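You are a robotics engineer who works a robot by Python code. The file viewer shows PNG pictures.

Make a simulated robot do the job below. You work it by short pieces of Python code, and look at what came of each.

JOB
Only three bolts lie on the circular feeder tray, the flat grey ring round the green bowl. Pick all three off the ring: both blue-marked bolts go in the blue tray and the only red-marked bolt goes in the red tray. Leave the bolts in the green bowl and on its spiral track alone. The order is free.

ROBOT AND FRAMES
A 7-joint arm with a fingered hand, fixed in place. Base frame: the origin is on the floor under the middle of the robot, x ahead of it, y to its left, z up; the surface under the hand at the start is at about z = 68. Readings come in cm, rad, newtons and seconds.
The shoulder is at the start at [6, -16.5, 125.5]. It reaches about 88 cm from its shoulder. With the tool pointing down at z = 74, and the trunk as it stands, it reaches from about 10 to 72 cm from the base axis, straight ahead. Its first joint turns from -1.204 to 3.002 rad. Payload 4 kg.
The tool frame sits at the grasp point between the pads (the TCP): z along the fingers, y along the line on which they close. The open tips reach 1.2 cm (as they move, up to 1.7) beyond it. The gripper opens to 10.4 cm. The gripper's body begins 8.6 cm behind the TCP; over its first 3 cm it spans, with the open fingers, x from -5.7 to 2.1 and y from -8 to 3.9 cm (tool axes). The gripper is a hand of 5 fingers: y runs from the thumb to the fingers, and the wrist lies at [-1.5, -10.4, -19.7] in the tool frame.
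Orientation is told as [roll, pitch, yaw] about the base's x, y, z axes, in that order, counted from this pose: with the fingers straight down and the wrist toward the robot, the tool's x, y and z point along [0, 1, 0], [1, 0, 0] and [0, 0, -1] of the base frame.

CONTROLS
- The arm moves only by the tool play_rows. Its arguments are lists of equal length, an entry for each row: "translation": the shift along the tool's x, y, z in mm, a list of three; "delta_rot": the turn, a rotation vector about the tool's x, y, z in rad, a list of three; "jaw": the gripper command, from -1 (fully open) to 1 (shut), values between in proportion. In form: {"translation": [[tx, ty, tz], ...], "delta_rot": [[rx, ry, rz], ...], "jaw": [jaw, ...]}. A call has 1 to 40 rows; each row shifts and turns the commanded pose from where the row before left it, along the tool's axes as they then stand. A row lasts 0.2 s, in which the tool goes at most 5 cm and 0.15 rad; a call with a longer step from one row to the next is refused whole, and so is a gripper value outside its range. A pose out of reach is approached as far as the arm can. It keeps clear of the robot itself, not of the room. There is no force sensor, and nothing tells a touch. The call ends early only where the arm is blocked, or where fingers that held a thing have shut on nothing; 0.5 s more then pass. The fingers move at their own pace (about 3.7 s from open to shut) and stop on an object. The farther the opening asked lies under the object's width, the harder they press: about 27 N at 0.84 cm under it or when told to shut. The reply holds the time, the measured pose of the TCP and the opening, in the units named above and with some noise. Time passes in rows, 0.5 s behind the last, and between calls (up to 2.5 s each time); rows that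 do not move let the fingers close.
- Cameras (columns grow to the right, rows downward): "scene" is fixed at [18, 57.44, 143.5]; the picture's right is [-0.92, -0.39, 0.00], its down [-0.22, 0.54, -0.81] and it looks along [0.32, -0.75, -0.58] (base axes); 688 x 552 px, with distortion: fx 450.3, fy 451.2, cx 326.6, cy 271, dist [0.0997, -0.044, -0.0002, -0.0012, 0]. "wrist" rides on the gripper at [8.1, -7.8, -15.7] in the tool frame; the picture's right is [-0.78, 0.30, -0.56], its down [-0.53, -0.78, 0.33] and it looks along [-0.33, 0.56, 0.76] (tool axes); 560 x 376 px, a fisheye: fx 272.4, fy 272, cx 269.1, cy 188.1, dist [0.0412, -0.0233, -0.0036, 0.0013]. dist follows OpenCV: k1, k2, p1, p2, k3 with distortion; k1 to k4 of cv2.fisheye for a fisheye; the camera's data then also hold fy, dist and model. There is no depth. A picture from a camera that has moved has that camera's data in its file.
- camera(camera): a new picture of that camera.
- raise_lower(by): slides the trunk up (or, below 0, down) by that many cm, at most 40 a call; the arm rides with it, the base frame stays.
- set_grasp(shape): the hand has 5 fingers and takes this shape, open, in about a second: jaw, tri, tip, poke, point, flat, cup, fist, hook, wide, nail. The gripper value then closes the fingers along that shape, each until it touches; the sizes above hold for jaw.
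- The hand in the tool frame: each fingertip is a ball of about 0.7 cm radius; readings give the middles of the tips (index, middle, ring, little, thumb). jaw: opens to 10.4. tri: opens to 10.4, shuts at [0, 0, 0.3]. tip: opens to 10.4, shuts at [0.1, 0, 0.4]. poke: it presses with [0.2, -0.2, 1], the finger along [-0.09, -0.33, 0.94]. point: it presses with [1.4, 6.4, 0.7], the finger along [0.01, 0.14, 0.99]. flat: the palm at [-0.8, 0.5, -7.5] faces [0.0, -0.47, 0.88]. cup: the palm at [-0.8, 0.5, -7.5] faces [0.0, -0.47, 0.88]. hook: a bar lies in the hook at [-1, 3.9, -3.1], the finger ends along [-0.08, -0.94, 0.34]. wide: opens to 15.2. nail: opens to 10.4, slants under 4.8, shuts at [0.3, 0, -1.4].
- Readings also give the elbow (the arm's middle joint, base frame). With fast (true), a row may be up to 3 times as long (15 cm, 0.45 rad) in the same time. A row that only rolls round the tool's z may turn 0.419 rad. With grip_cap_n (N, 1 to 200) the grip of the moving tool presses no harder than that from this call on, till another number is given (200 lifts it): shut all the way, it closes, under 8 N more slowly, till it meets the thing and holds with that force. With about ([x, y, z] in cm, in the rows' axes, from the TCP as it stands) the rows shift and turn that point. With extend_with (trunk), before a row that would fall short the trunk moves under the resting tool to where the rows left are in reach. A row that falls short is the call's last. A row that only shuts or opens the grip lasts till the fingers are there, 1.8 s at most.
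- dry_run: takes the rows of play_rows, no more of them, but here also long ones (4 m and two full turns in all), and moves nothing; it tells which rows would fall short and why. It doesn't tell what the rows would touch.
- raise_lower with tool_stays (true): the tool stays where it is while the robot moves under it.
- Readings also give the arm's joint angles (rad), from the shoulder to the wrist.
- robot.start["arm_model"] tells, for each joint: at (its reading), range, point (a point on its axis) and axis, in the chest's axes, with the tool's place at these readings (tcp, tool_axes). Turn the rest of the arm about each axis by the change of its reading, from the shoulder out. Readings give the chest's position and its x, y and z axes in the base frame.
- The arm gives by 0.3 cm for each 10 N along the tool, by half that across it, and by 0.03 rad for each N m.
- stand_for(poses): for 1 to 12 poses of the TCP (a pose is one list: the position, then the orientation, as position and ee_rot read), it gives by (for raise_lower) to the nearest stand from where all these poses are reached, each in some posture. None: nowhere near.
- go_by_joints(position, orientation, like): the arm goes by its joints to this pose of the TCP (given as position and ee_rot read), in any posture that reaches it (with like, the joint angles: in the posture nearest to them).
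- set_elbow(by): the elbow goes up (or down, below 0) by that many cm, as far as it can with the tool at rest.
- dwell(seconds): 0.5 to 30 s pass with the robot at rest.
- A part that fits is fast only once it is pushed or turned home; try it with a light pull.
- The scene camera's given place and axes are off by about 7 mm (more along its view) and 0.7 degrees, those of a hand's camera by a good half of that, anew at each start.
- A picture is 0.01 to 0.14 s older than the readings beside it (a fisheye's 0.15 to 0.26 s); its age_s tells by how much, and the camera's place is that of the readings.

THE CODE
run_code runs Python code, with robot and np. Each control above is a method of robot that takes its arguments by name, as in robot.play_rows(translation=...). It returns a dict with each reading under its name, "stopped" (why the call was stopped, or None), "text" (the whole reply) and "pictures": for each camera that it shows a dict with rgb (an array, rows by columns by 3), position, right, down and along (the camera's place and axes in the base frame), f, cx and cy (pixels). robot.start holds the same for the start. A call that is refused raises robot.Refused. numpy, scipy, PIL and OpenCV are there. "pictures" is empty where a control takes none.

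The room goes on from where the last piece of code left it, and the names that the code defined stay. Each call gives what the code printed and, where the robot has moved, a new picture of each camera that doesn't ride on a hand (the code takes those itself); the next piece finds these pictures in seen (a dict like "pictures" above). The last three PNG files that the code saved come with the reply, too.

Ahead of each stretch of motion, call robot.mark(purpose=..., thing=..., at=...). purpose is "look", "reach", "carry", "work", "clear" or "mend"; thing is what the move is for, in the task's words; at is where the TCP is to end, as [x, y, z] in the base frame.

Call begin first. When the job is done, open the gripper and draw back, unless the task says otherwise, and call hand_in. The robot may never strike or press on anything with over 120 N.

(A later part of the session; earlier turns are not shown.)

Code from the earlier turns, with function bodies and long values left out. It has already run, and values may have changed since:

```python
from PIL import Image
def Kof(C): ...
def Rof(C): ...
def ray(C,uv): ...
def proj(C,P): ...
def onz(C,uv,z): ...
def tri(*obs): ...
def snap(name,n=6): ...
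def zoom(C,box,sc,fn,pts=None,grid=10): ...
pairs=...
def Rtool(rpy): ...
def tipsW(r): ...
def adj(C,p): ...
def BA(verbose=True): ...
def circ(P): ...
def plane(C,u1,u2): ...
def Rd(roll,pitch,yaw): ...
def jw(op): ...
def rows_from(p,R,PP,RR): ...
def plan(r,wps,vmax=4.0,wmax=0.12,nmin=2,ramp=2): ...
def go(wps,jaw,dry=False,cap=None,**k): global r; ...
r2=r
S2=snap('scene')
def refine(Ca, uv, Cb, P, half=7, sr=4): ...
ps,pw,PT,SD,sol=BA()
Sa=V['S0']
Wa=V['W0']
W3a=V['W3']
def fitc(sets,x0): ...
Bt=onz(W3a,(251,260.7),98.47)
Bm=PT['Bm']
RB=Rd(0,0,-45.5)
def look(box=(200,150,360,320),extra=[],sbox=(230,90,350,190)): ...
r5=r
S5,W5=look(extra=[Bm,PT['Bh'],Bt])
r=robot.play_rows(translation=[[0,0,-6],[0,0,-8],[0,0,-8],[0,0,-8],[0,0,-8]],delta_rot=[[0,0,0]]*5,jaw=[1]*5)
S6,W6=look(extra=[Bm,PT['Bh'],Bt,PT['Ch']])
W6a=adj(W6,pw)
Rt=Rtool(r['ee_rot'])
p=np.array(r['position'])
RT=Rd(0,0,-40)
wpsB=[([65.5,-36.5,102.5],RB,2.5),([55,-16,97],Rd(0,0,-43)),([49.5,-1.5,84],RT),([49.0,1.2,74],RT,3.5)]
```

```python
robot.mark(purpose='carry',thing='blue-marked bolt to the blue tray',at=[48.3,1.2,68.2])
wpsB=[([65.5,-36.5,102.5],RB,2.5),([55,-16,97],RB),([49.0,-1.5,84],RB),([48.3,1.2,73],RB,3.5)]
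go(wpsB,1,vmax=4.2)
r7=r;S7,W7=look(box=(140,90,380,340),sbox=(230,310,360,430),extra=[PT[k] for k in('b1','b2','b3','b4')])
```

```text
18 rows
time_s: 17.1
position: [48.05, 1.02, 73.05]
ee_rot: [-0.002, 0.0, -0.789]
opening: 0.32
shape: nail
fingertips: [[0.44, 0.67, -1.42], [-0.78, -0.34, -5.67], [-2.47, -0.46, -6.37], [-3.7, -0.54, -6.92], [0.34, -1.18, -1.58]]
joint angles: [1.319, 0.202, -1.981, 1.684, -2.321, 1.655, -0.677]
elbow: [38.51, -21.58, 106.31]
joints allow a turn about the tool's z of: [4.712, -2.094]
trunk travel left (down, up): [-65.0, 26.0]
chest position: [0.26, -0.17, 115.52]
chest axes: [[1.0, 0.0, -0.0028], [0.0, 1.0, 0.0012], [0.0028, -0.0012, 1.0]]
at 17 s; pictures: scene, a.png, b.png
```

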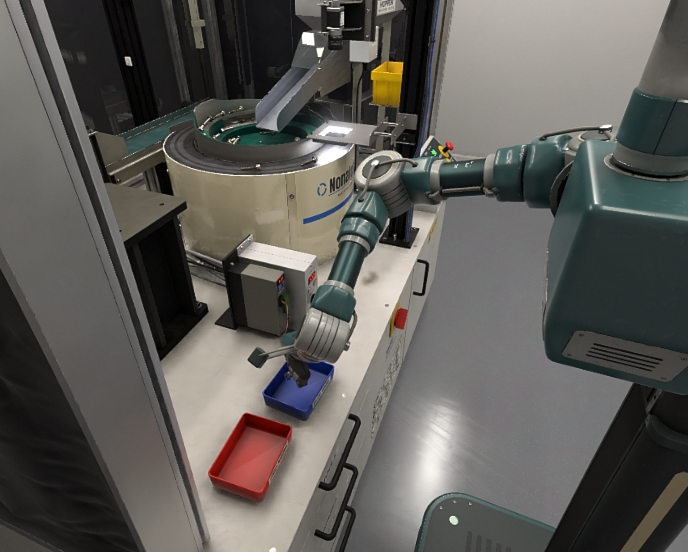

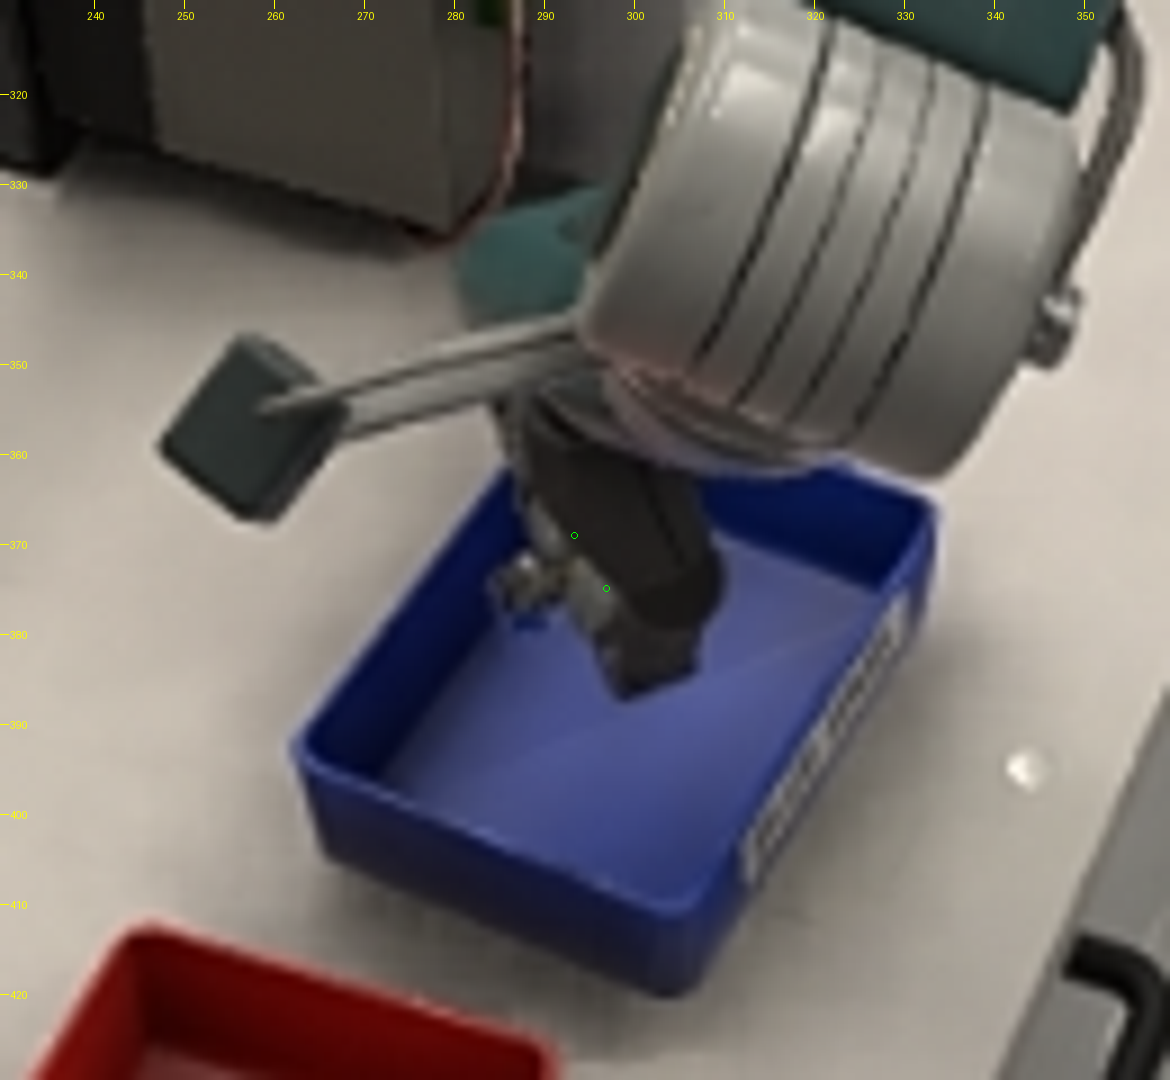

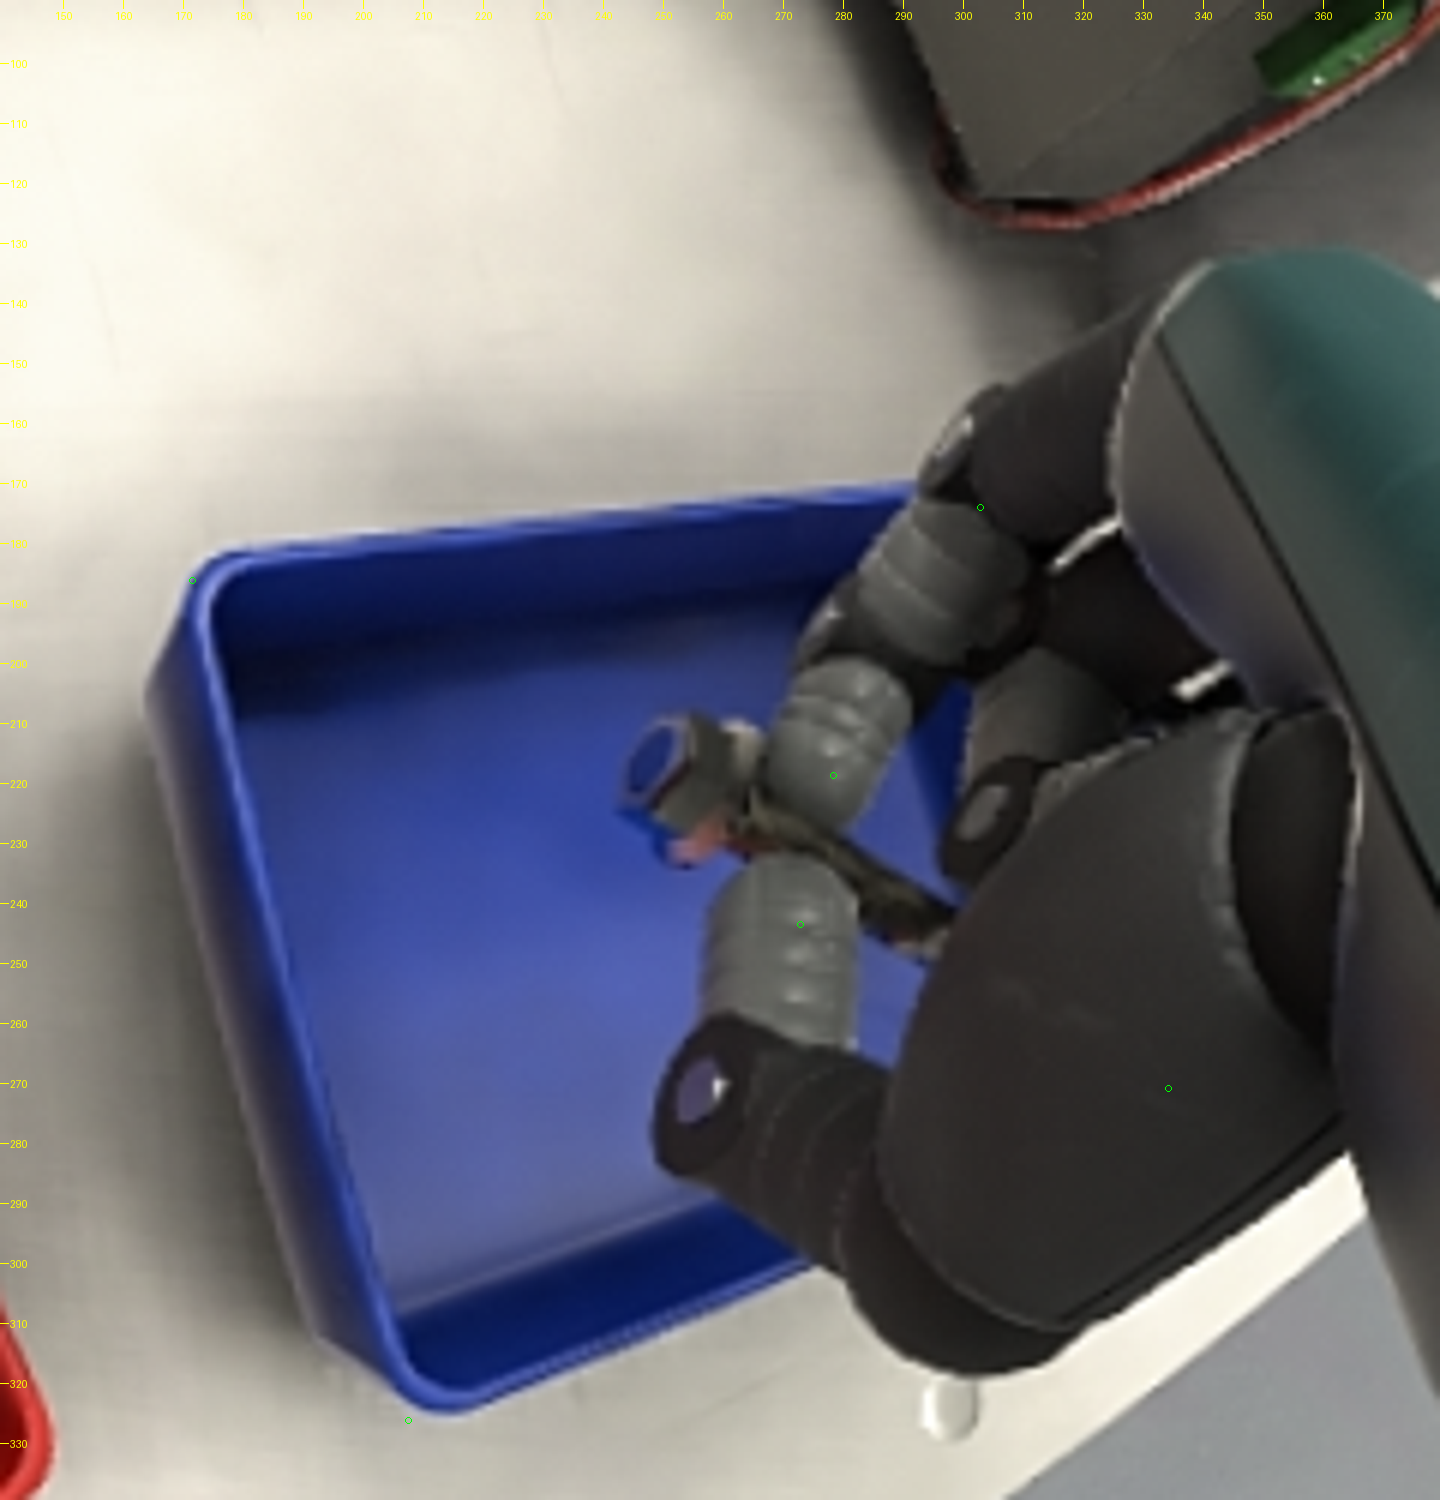

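```python
W7a=adj(W7,pw)
for k,u in [('spot',(297.8,324)),('b4',(174.5,183)),('b3',(210.5,324))]:
    print(k,tri((W7a,u),(Wa,pairs[k][1]),(Sa,pairs[k][0])),tri((W7a,u),(Wa,pairs[k][1]))[0])
for u in [(200,181.5),(280,173.5),(230,317.5),(270,299.5),(180,215),(200,295)]: print(u,onz(W7a,u,71.4).round(2))
```

```text
spot (array([39.0821969 , -2.13217542, 67.87743292]), [0.1, 0.11, 0.12]) [39.06761071 -2.16880938 67.9515666 ]
b4 (array([53.40353712,  5.90896264, 71.22876659]), [0.17, 0.06, 0.13]) [53.36950614  5.91085761 71.67320393]
b3 (array([43.78248382,  6.7320268 , 71.22600931]), [0.15, 0.12, 0.09]) [43.93077532  6.7684234  71.81153001]
(200, 181.5) [53.22  3.92 71.4 ]
(280, 173.5) [52.65 -3.53 71.4 ]
(230, 317.5) [43.68  5.19 71.4 ]
(270, 299.5) [43.53  1.76 71.4 ]
(180, 215) [51.22  6.09 71.4 ]
(200, 295) [45.87  6.57 71.4 ]
at 17 s; pictures: none, as the robot has not moved
```

```python
go([([48.15,1.2,68.15],RB)],1,vmax=1.8,ramp=1)
robot.mark(purpose='clear',thing='blue-marked bolt in the blue tray',at=[48.2,1.2,75])
r=robot.play_rows(translation=[[0,0,0]],delta_rot=[[0,0,0]],jaw=[jw(1.9)]);print(r['text'])
r8=r;S8,W8=look(box=(160,90,380,340),sbox=(230,310,360,430))
zoom(S8,(290,125,350,180),18,'c.png')
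```

```text
4 rows
time_s: 18.4
position: [48.25, 1.24, 68.02]
ee_rot: [-0.005, 0.002, -0.799]
opening: 0.29
shape: nail
fingertips: [[0.56, 0.61, -1.34], [-0.78, -0.34, -5.67], [-2.47, -0.46, -6.37], [-3.7, -0.54, -6.92], [0.19, -1.2, -1.53]]
joint angles: [1.236, 0.157, -2.028, 1.552, -2.372, 1.578, -0.67]
elbow: [37.83, -20.01, 103.5]
joints allow a turn about the tool's z of: [4.712, -2.094]
trunk travel left (down, up): [-65.0, 26.0]
chest position: [0.26, -0.15, 115.52]
chest axes: [[1.0, 0.0, -0.0028], [0.0, 1.0, 0.0011], [0.0028, -0.0011, 1.0]]
time_s: 19.9
position: [48.26, 1.23, 68.05]
ee_rot: [-0.005, 0.002, -0.799]
opening: 1.91
shape: nail
fingertips: [[0.29, 1.76, -1.37], [-0.86, -0.4, -4.84], [-2.6, -0.8, -5.87], [-3.69, -0.72, -6.35], [0.23, -1.83, -1.51]]
joint angles: [1.236, 0.159, -2.026, 1.552, -2.372, 1.578, -0.67]
elbow: [37.83, -20.01, 103.5]
joints allow a turn about the tool's z of: [4.712, -2.094]
trunk travel left (down, up): [-65.0, 26.0]
chest position: [0.26, -0.16, 115.52]
chest axes: [[1.0, 0.0, -0.0027], [0.0, 1.0, 0.0011], [0.0027, -0.0011, 1.0]]
at 20 s; pictures: scene, a.png, b.png, c.png
```

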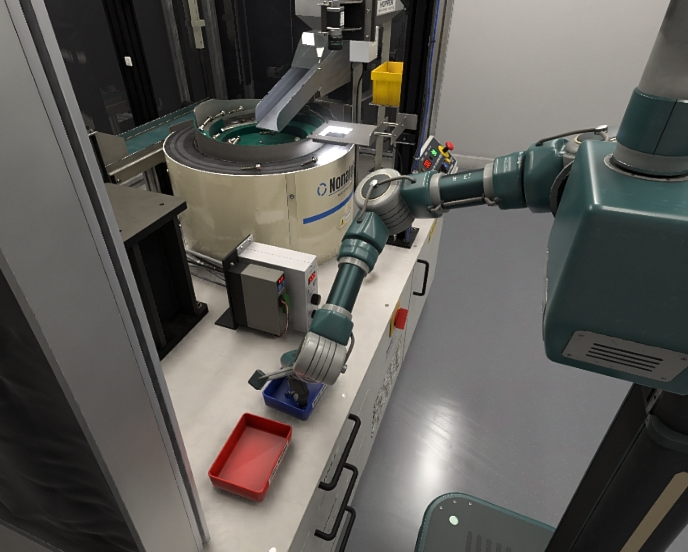

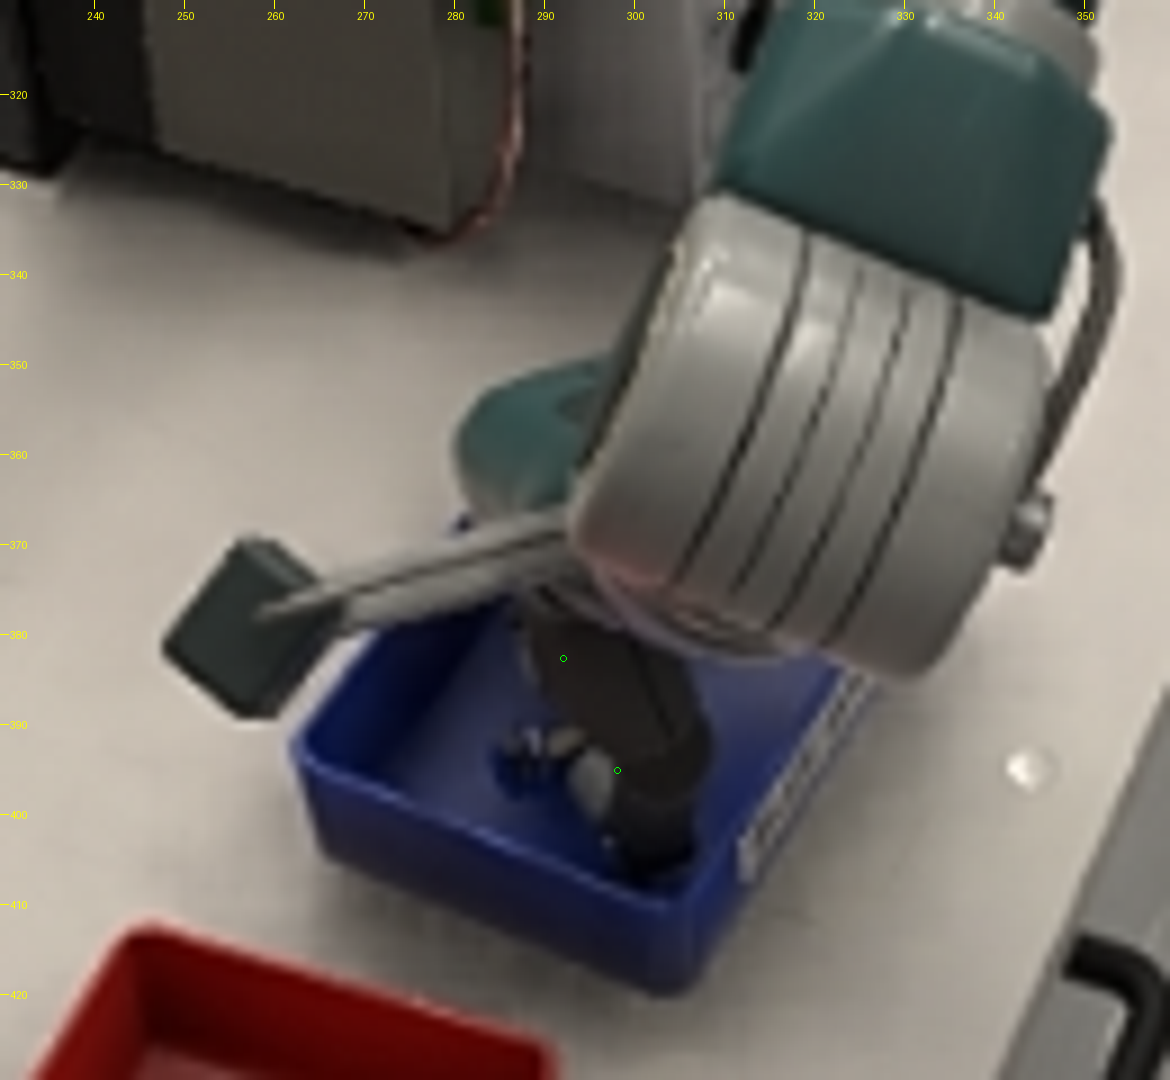

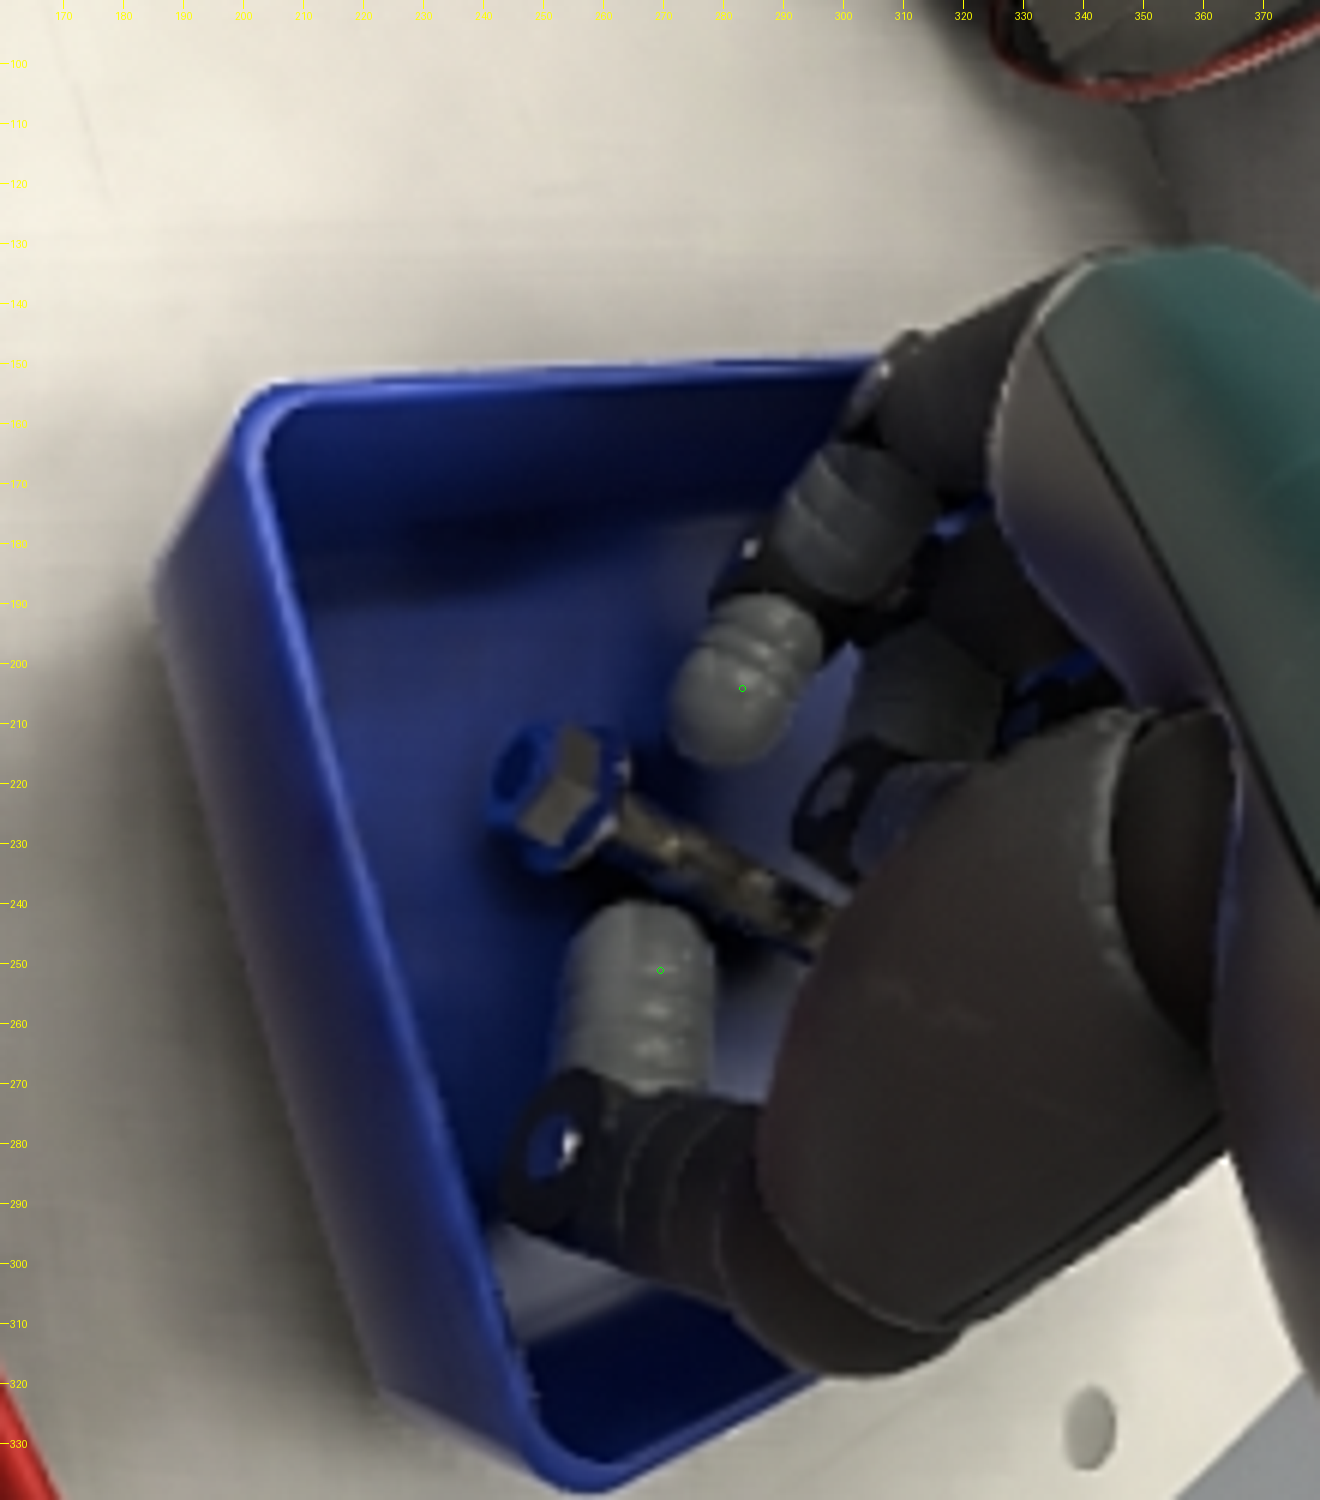

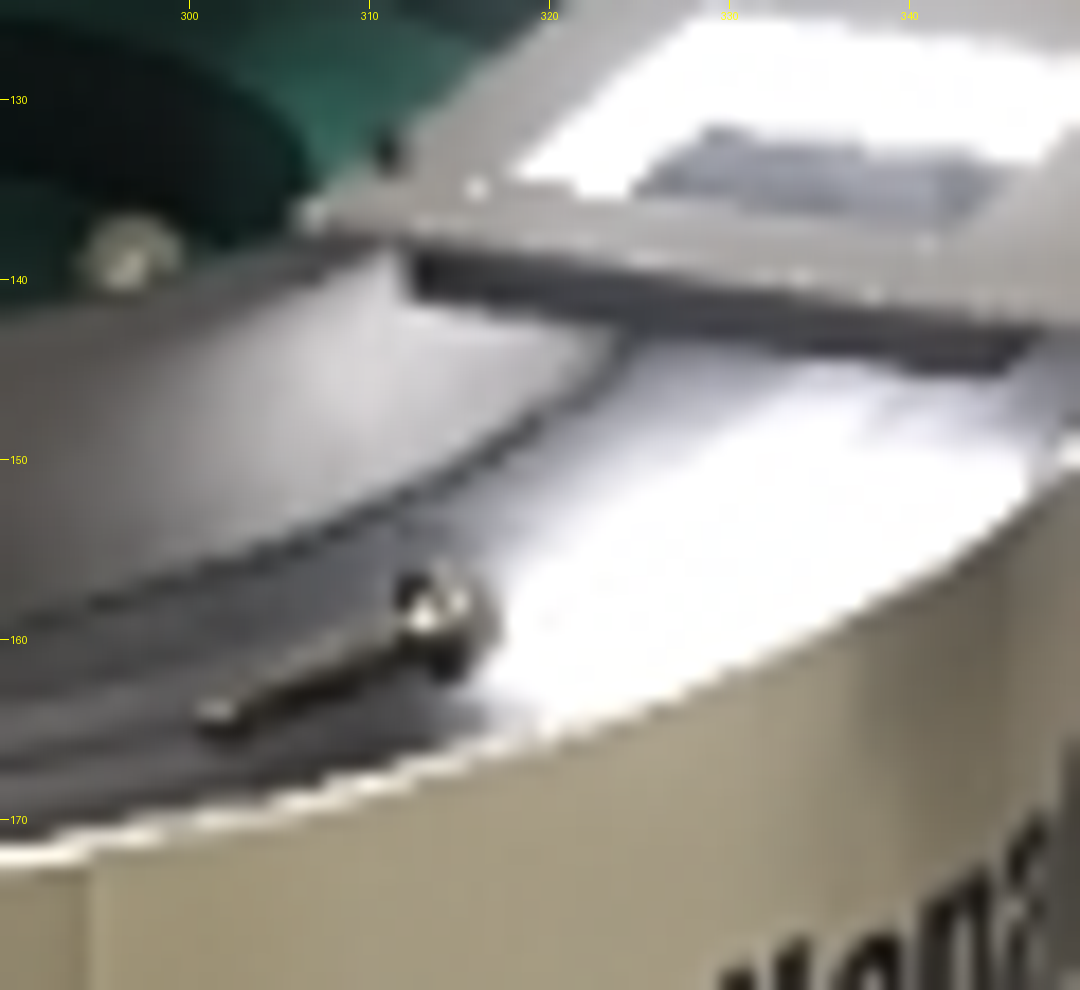

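```python
print('Cf',onz(Sa,(313.9,159.2),98.87),onz(Wa,(355.8,330),98.87),onz(W3a,(290,270),98.87))
print('Ct',onz(Sa,(301.5,164.3),98.42),onz(Wa,(346.8,317.5),98.42),'shank',onz(W3a,(281,269.5),98.75),onz(W6a,(287,259),98.5))
n2,o2=plane(Wa,(383.5,330),(376,368)); n3,o3=plane(W3a,(357.5,290),(380,367))
for u in [(306,136.5),(340,141),(368,145)]:
    o,d=ray(Sa,u); print('lamp',(o+d*((o2-o)@n2)/(d@n2)).round(1),(o+d*((o3-o)@n3)/(d@n3)).round(1))
S5a=adj(S5,ps);Rt=Rtool(r5['ee_rot']);p=np.array(r5['position'])
for n,u in [('little edge low',(308.3,150.5)),('little edge',(308.3,140)),('ring low',(303,155))]:
  for y in (0,2,3):
    o,d=ray(S5a,u);o=Rt.T@(o-p);d=Rt.T@d;print(n,(o+d*(y-o[1])/d[1]).round(2))
zoom(adj(S2,ps),(190,90,290,190),12,'a.png',pts=proj(adj(S2,ps),tipsW(r2)))
```

```text
Cf [ 63.79753574 -45.42405186  98.87      ] [ 63.86066156 -45.29921364  98.87      ] [ 63.90340445 -45.5549885   98.87      ]
Ct [ 65.83424256 -42.24174642  98.42      ] [ 65.72578348 -42.30394375  98.42      ] shank [ 64.2933109  -44.65486162  98.75      ] [ 65.35265249 -43.23537382  98.5       ]
lamp [ 67.4 -49.  103.1] [ 67.6 -49.4 102.9]
lamp [ 58.  -48.9 103.1] [ 58.1 -49.1 103. ]
lamp [ 50.8 -49.2 102.9] [ 50.7 -49.1 102.9]
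little edge low [-4.96  0.   -4.38]
little edge low [-5.67  2.   -3.59]
little edge low [-6.03  3.   -3.2 ]
little edge [-5.05  0.   -6.98]
little edge [-5.76  2.   -6.24]
little edge [-6.12  3.   -5.88]
ring low [-3.52  0.   -3.44]
ring low [-4.21  2.   -2.64]
ring low [-4.55  3.   -2.23]
at 20 s; pictures: a.png
```

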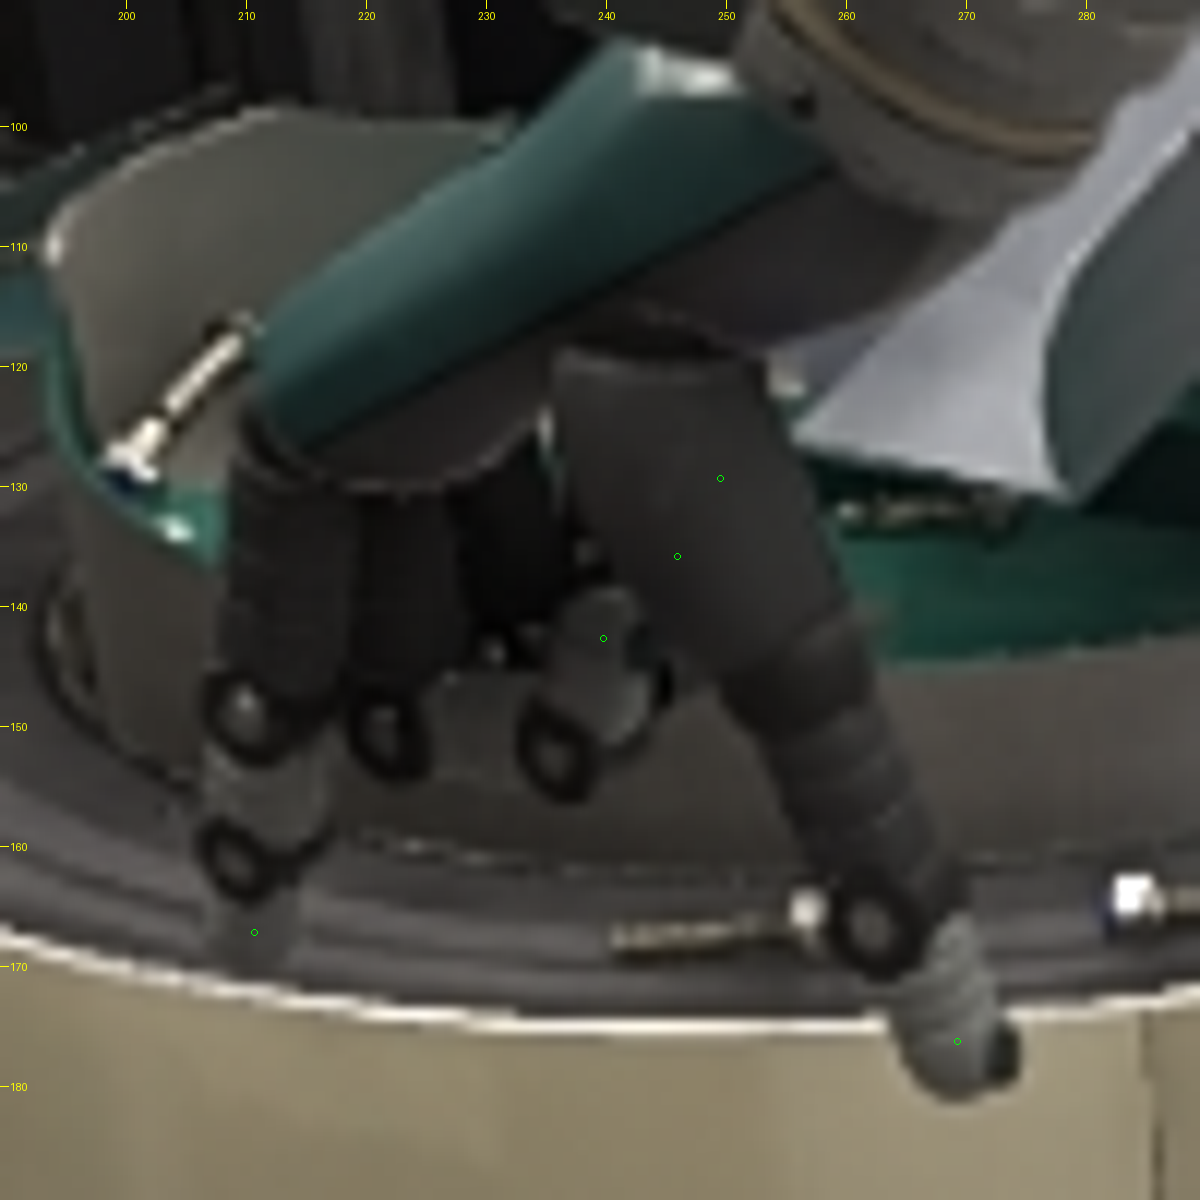

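```python
S2a=adj(S2,ps);Rt=Rtool(r2['ee_rot']);p=np.array(r2['position'])
for n,u,x in [('mid PIP',(221.5,150.5),-.3),('mid DIP',(236,152),-.2),('ring PIP',(230.5,143.5),-2),('lit PIP',(238.5,135.5),-3.6)]:
    o,d=ray(S2a,u);o=Rt.T@(o-p);d=Rt.T@d;print(n,(o+d*(x-o[0])/d[0]).round(2))
def seg(a,b,n=6): return list(np.linspace(a,b,n))
HM=np.array(seg([-1.1,3.3,-3.4],[-1.1,3.2,-8])+seg([-1.1,3.3,-3.4],[-1,.6,-3.2])+seg([-2.8,2.8,-4],[-2.9,3,-8.5])+seg([-2.8,2.8,-4],[-2.6,0,-3.8])
 +seg([-4.4,2.2,-5],[-4.7,2.5,-9])+seg([-4.4,2.2,-5],[-3.9,-.4,-4.7])+seg([-4.95,2.3,-9],[-4.95,-4,-13])+seg([.4,4.4,-4],[.6,3.3,-8])+seg([.4,4.4,-4],[.3,3,-2.1]))
def clear(P,R):
    Q=P+HM@R.T
    def box(lo,hi): return (np.linalg.norm(np.maximum(0,np.maximum(np.array(lo)-Q,Q-np.array(hi))),axis=1)-.85).min()
    rr=np.linalg.norm(Q[:,:2]-[85.6,-57.5],axis=1)
    wall=(np.hypot(np.maximum(0,rr-19.0),np.maximum(0,Q[:,2]-102.5))-.85).min()
    return np.round([box([50,-64,101.3],[67.6,-49,103.2]),wall,Q[:,2].min()-.85-98],2)
PIN=np.array([0.33,-0.1,-1.45])
pc=np.array([64.62,-44.2,98.72])
for roll in (0,-20,-25,-30,-35,-40):
    R=Rd(roll,0,-32);P=pc-R@PIN;print(roll,P.round(2),clear(P,R),robot.stand_for(poses=[list(P)+list(np.radians([roll,0,-32]))])['text'])
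```

```text
mid PIP [-0.3   3.2  -3.08]
mid DIP [-0.2   0.2  -3.27]
ring PIP [-2.    2.3  -3.88]
lit PIP [-3.6   1.49 -4.9 ]
0 [ 64.53 -44.53  97.27] [-0.85  0.49  0.52] by: 0.0
-20 [ 64.28 -44.94  97.47] [0.12 0.52 0.49] by: 0.0
-25 [ 64.22 -45.03  97.55] [0.57 0.53 0.47] by: 0.0
-30 [ 64.17 -45.11  97.63] [1.03 0.54 0.45] by: 0.0
-35 [ 64.12 -45.19  97.72] [1.47 0.56 0.42] by: 0.0
-40 [ 64.08 -45.26  97.82] [1.77 0.57 0.39] by: 0.0
at 20 s; pictures: scene
```

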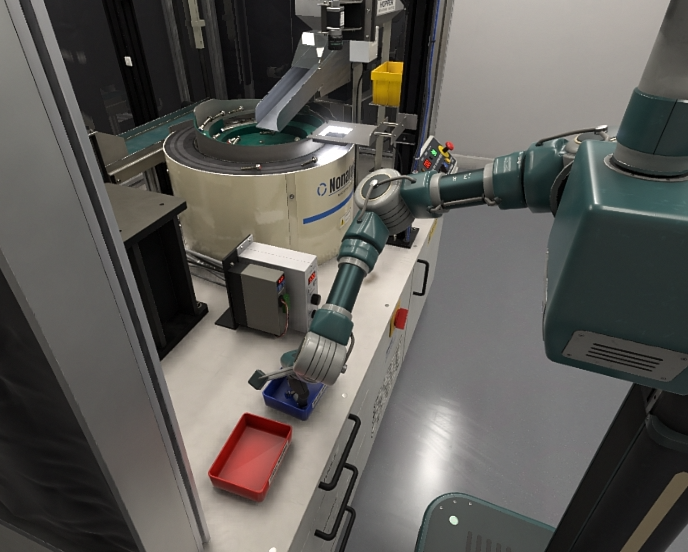

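```python
RC=Rd(-28,0,-32);PC=pc-RC@PIN
hovC=PC+np.array([0.4,0.7,3.0])
wpsC=[([48.25,1.2,74],RB,3),([49,-2,85],Rd(-3,0,-44)),([54,-16,98],Rd(-12,0,-40)),([62,-36,104],RC),(hovC,RC,2.5)]
tr,dr,PP,RR=plan(r,wpsC,vmax=4.4)
for P,R in zip(PP,RR): print(P.round(1),clear(P,R))
go(wpsC,jw(1.9),dry=True,vmax=4.4);
```

```text
[48.3  1.2 68.9] [ 50.12  45.53 -27.85]
[48.3  1.2 70.8] [ 49.27  45.53 -25.97]
[48.3  1.2 74. ] [ 47.94  45.52 -22.72]
[48.4  0.5 78.1] [ 45.98  44.91 -18.63]
[48.7 -1.  82.6] [ 43.43  43.49 -14.15]
[49.2 -2.7 86.3] [ 41.12  41.78 -10.42]
[50.  -5.3 89.8] [38.45 39.27 -7.03]
[51.2 -8.5 92.9] [35.42 36.02 -3.89]
[ 52.5 -12.   95.7] [32.07 32.41 -1.17]
[ 53.8 -15.6  97.8] [28.63 28.76  0.94]
[ 55.3 -19.3  99.5] [25.24 25.01  2.6 ]
[ 57.  -23.5 101.1] [21.57 20.84  4.18]
[ 58.8 -27.8 102.5] [18.01 16.7   5.52]
[ 60.5 -31.9 103.5] [14.79 13.01  6.46]
[ 61.8 -35.4 104. ] [12.04 10.05  6.86]
[ 62.7 -38.1 103.9] [9.62 7.69 6.72]
[ 63.5 -40.6 103.2] [7.21 5.45 6.1 ]
[ 64.2 -42.7 102.1] [4.83 3.29 5.01]
[ 64.5 -43.9 101.2] [3.35 1.89 4.03]
[ 64.6 -44.4 100.6] [2.61 1.22 3.46]
20 every row is in reach
fingertips at the last pose, as now bent (base frame): [[66.4, -44.4, 101.8], [65.0, -42.8, 105.3], [64.1, -43.4, 107.0], [63.7, -44.2, 108.1], [63.5, -42.5, 101.9]]
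at 20 s; pictures: scene
```

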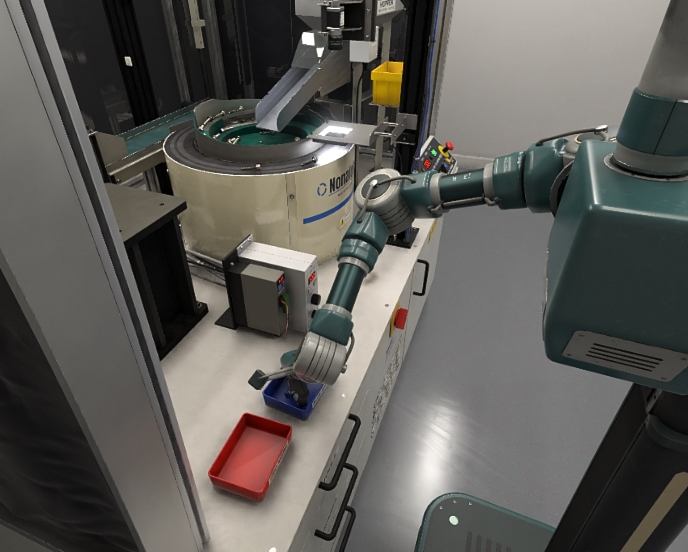

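```python
robot.mark(purpose='reach',thing='second blue-marked bolt on the ring',at=PC.round(1).tolist())
go(wpsC,jw(1.9),vmax=4.4)
Cf=np.array([63.85,-45.42,98.87]);Ct=np.array([65.8,-42.3,98.42])
r9=r;S9,W9=look(box=(190,140,400,340),extra=[Cf,Ct,pc],sbox=(230,80,360,190))
Image.fromarray(W9['rgb']).resize((1120,752),Image.LANCZOS).save('c.png')
```

```text
20 rows
time_s: 24.7
position: [64.46, -44.29, 100.71]
ee_rot: [-0.488, -0.002, -0.556]
opening: 1.91
shape: nail
fingertips: [[0.29, 1.76, -1.37], [-0.86, -0.4, -4.84], [-2.46, -0.74, -5.47], [-3.64, -0.82, -6.2], [0.22, -1.71, -1.56]]
joint angles: [1.88, 0.853, -1.981, 1.26, -2.122, 1.424, -2.292]
elbow: [28.63, -41.29, 122.07]
joints allow a turn about the tool's z of: [1.396, -0.524]
trunk travel left (down, up): [-65.0, 26.0]
chest position: [0.38, -0.4, 115.36]
chest axes: [[1.0, 0.0, -0.003], [0.0, 1.0, 0.0034], [0.003, -0.0034, 1.0]]
at 25 s; pictures: scene, a.png, b.png, c.png
```

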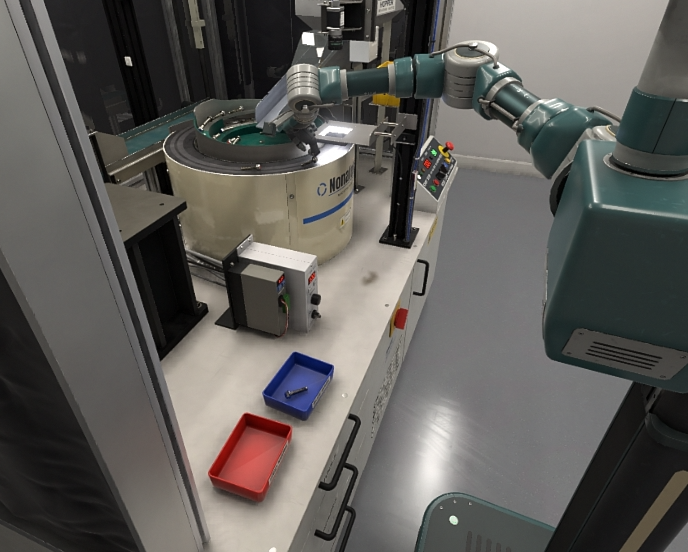

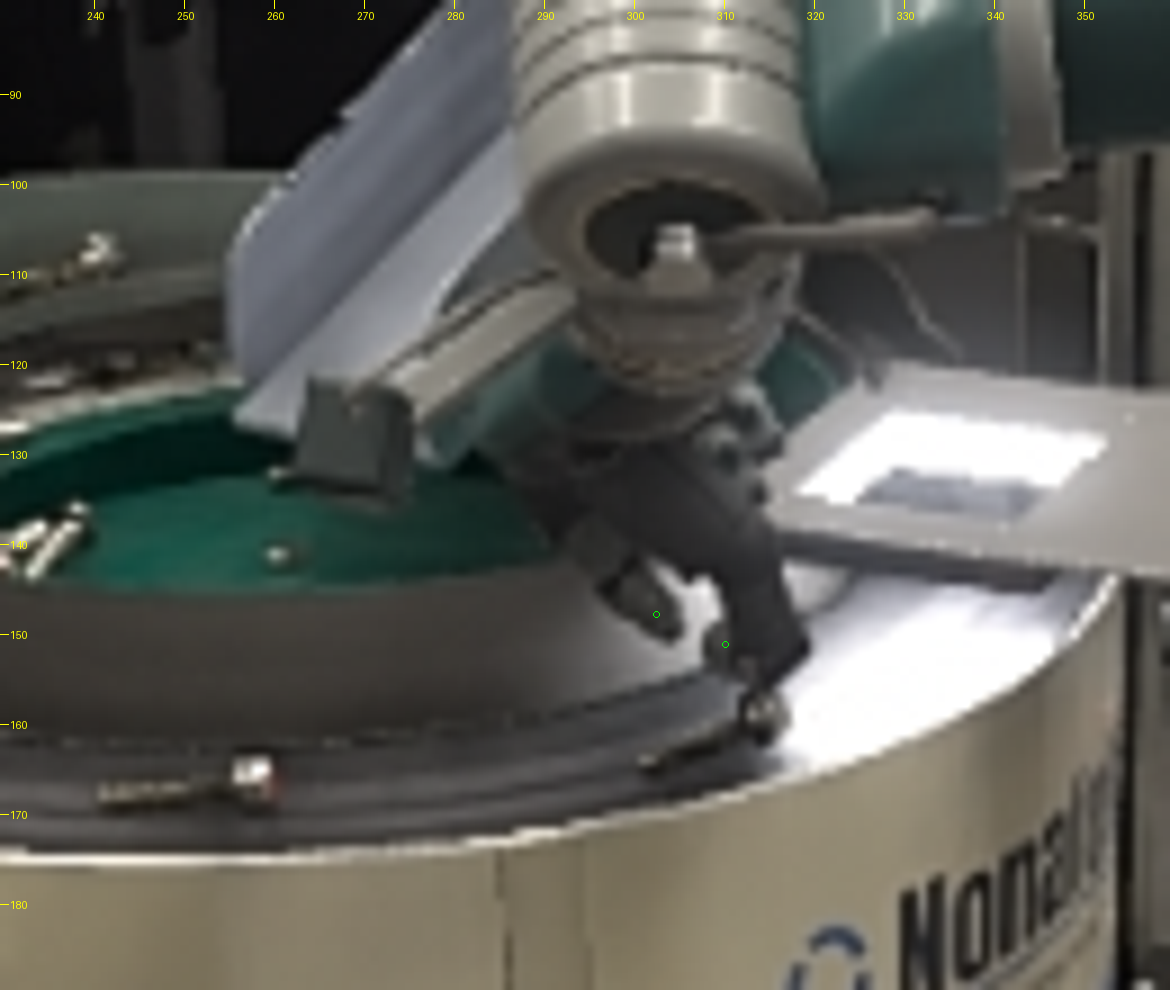

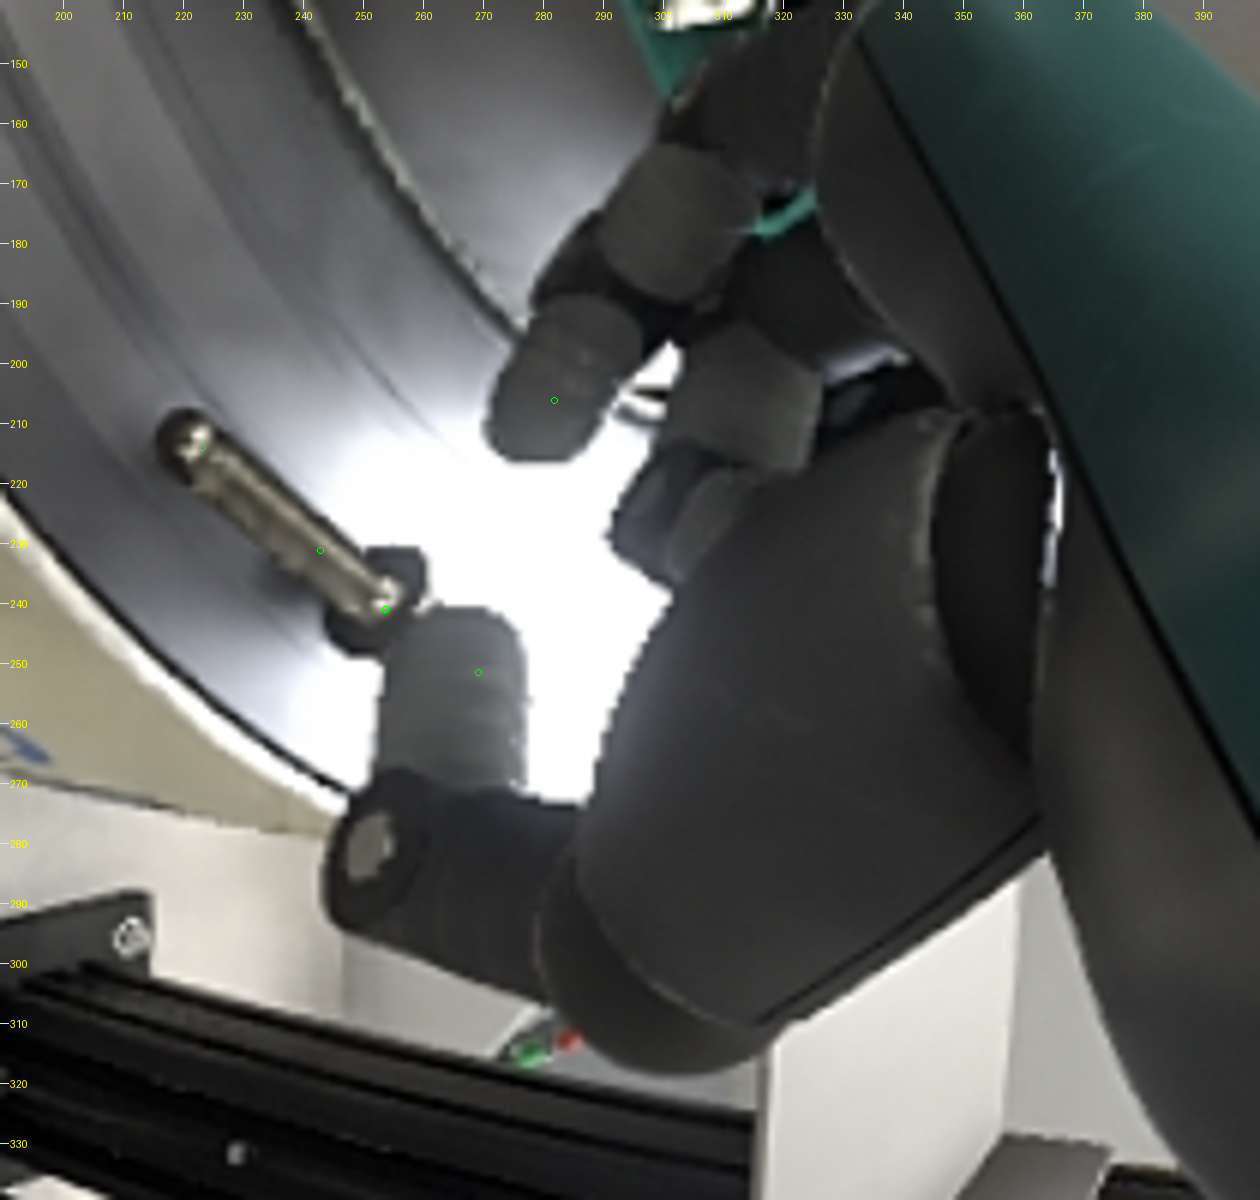

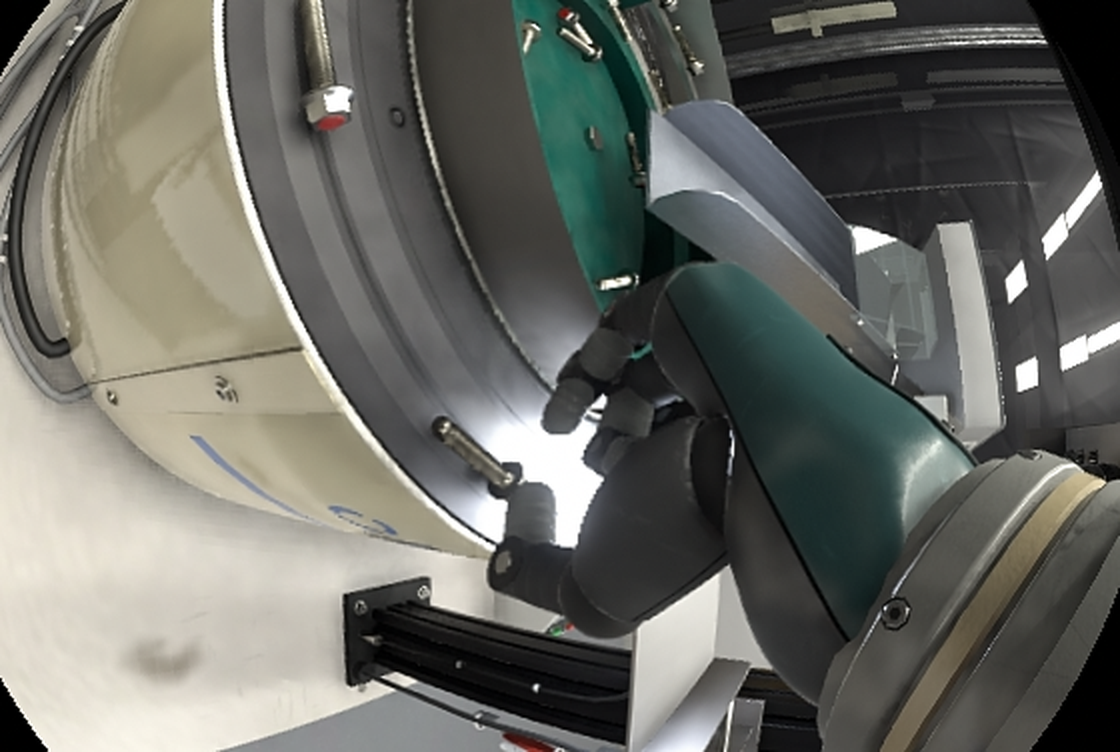

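```python
W9a=adj(W9,pw)
print(tri((W9a,(251.8,239.7)),(Wa,(355.8,330)),(Sa,(313.9,159.2))),tri((W9a,(220,212)),(Wa,(346.8,317.5)),(Sa,(301.5,164.3))))
pc=np.array([64.62,-44.12,98.68]);PC=pc-RC@PIN
go([(PC,RC)],jw(1.9),vmax=1.0,ramp=1);print(PC)
r10=r;S10,W10=look(box=(200,140,380,340),extra=[Cf,Ct,pc],sbox=(230,80,360,190))
```

```text
(array([ 63.90202179, -45.49580645,  98.72951848]), [0.1, 0.02, 0.11]) (array([ 65.83225028, -42.2304507 ,  98.36683338]), [0.17, 0.14, 0.05])
5 rows
time_s: 26.1
position: [64.29, -45.01, 97.63]
ee_rot: [-0.486, -0.002, -0.556]
opening: 1.92
shape: nail
fingertips: [[0.29, 1.76, -1.37], [-0.86, -0.4, -4.84], [-2.46, -0.74, -5.47], [-3.64, -0.82, -6.2], [0.22, -1.71, -1.56]]
joint angles: [1.831, 0.869, -1.993, 1.267, -2.147, 1.377, -2.255]
elbow: [28.67, -41.31, 120.72]
joints allow a turn about the tool's z of: [1.222, -0.524]
trunk travel left (down, up): [-65.0, 26.0]
chest position: [0.36, -0.38, 115.36]
chest axes: [[1.0, 0.0001, -0.0027], [-0.0001, 1.0, 0.0032], [0.0027, -0.0032, 1.0]]
[ 64.18966686 -44.99738497  97.55465161]
at 26 s; pictures: scene, a.png, b.png
```

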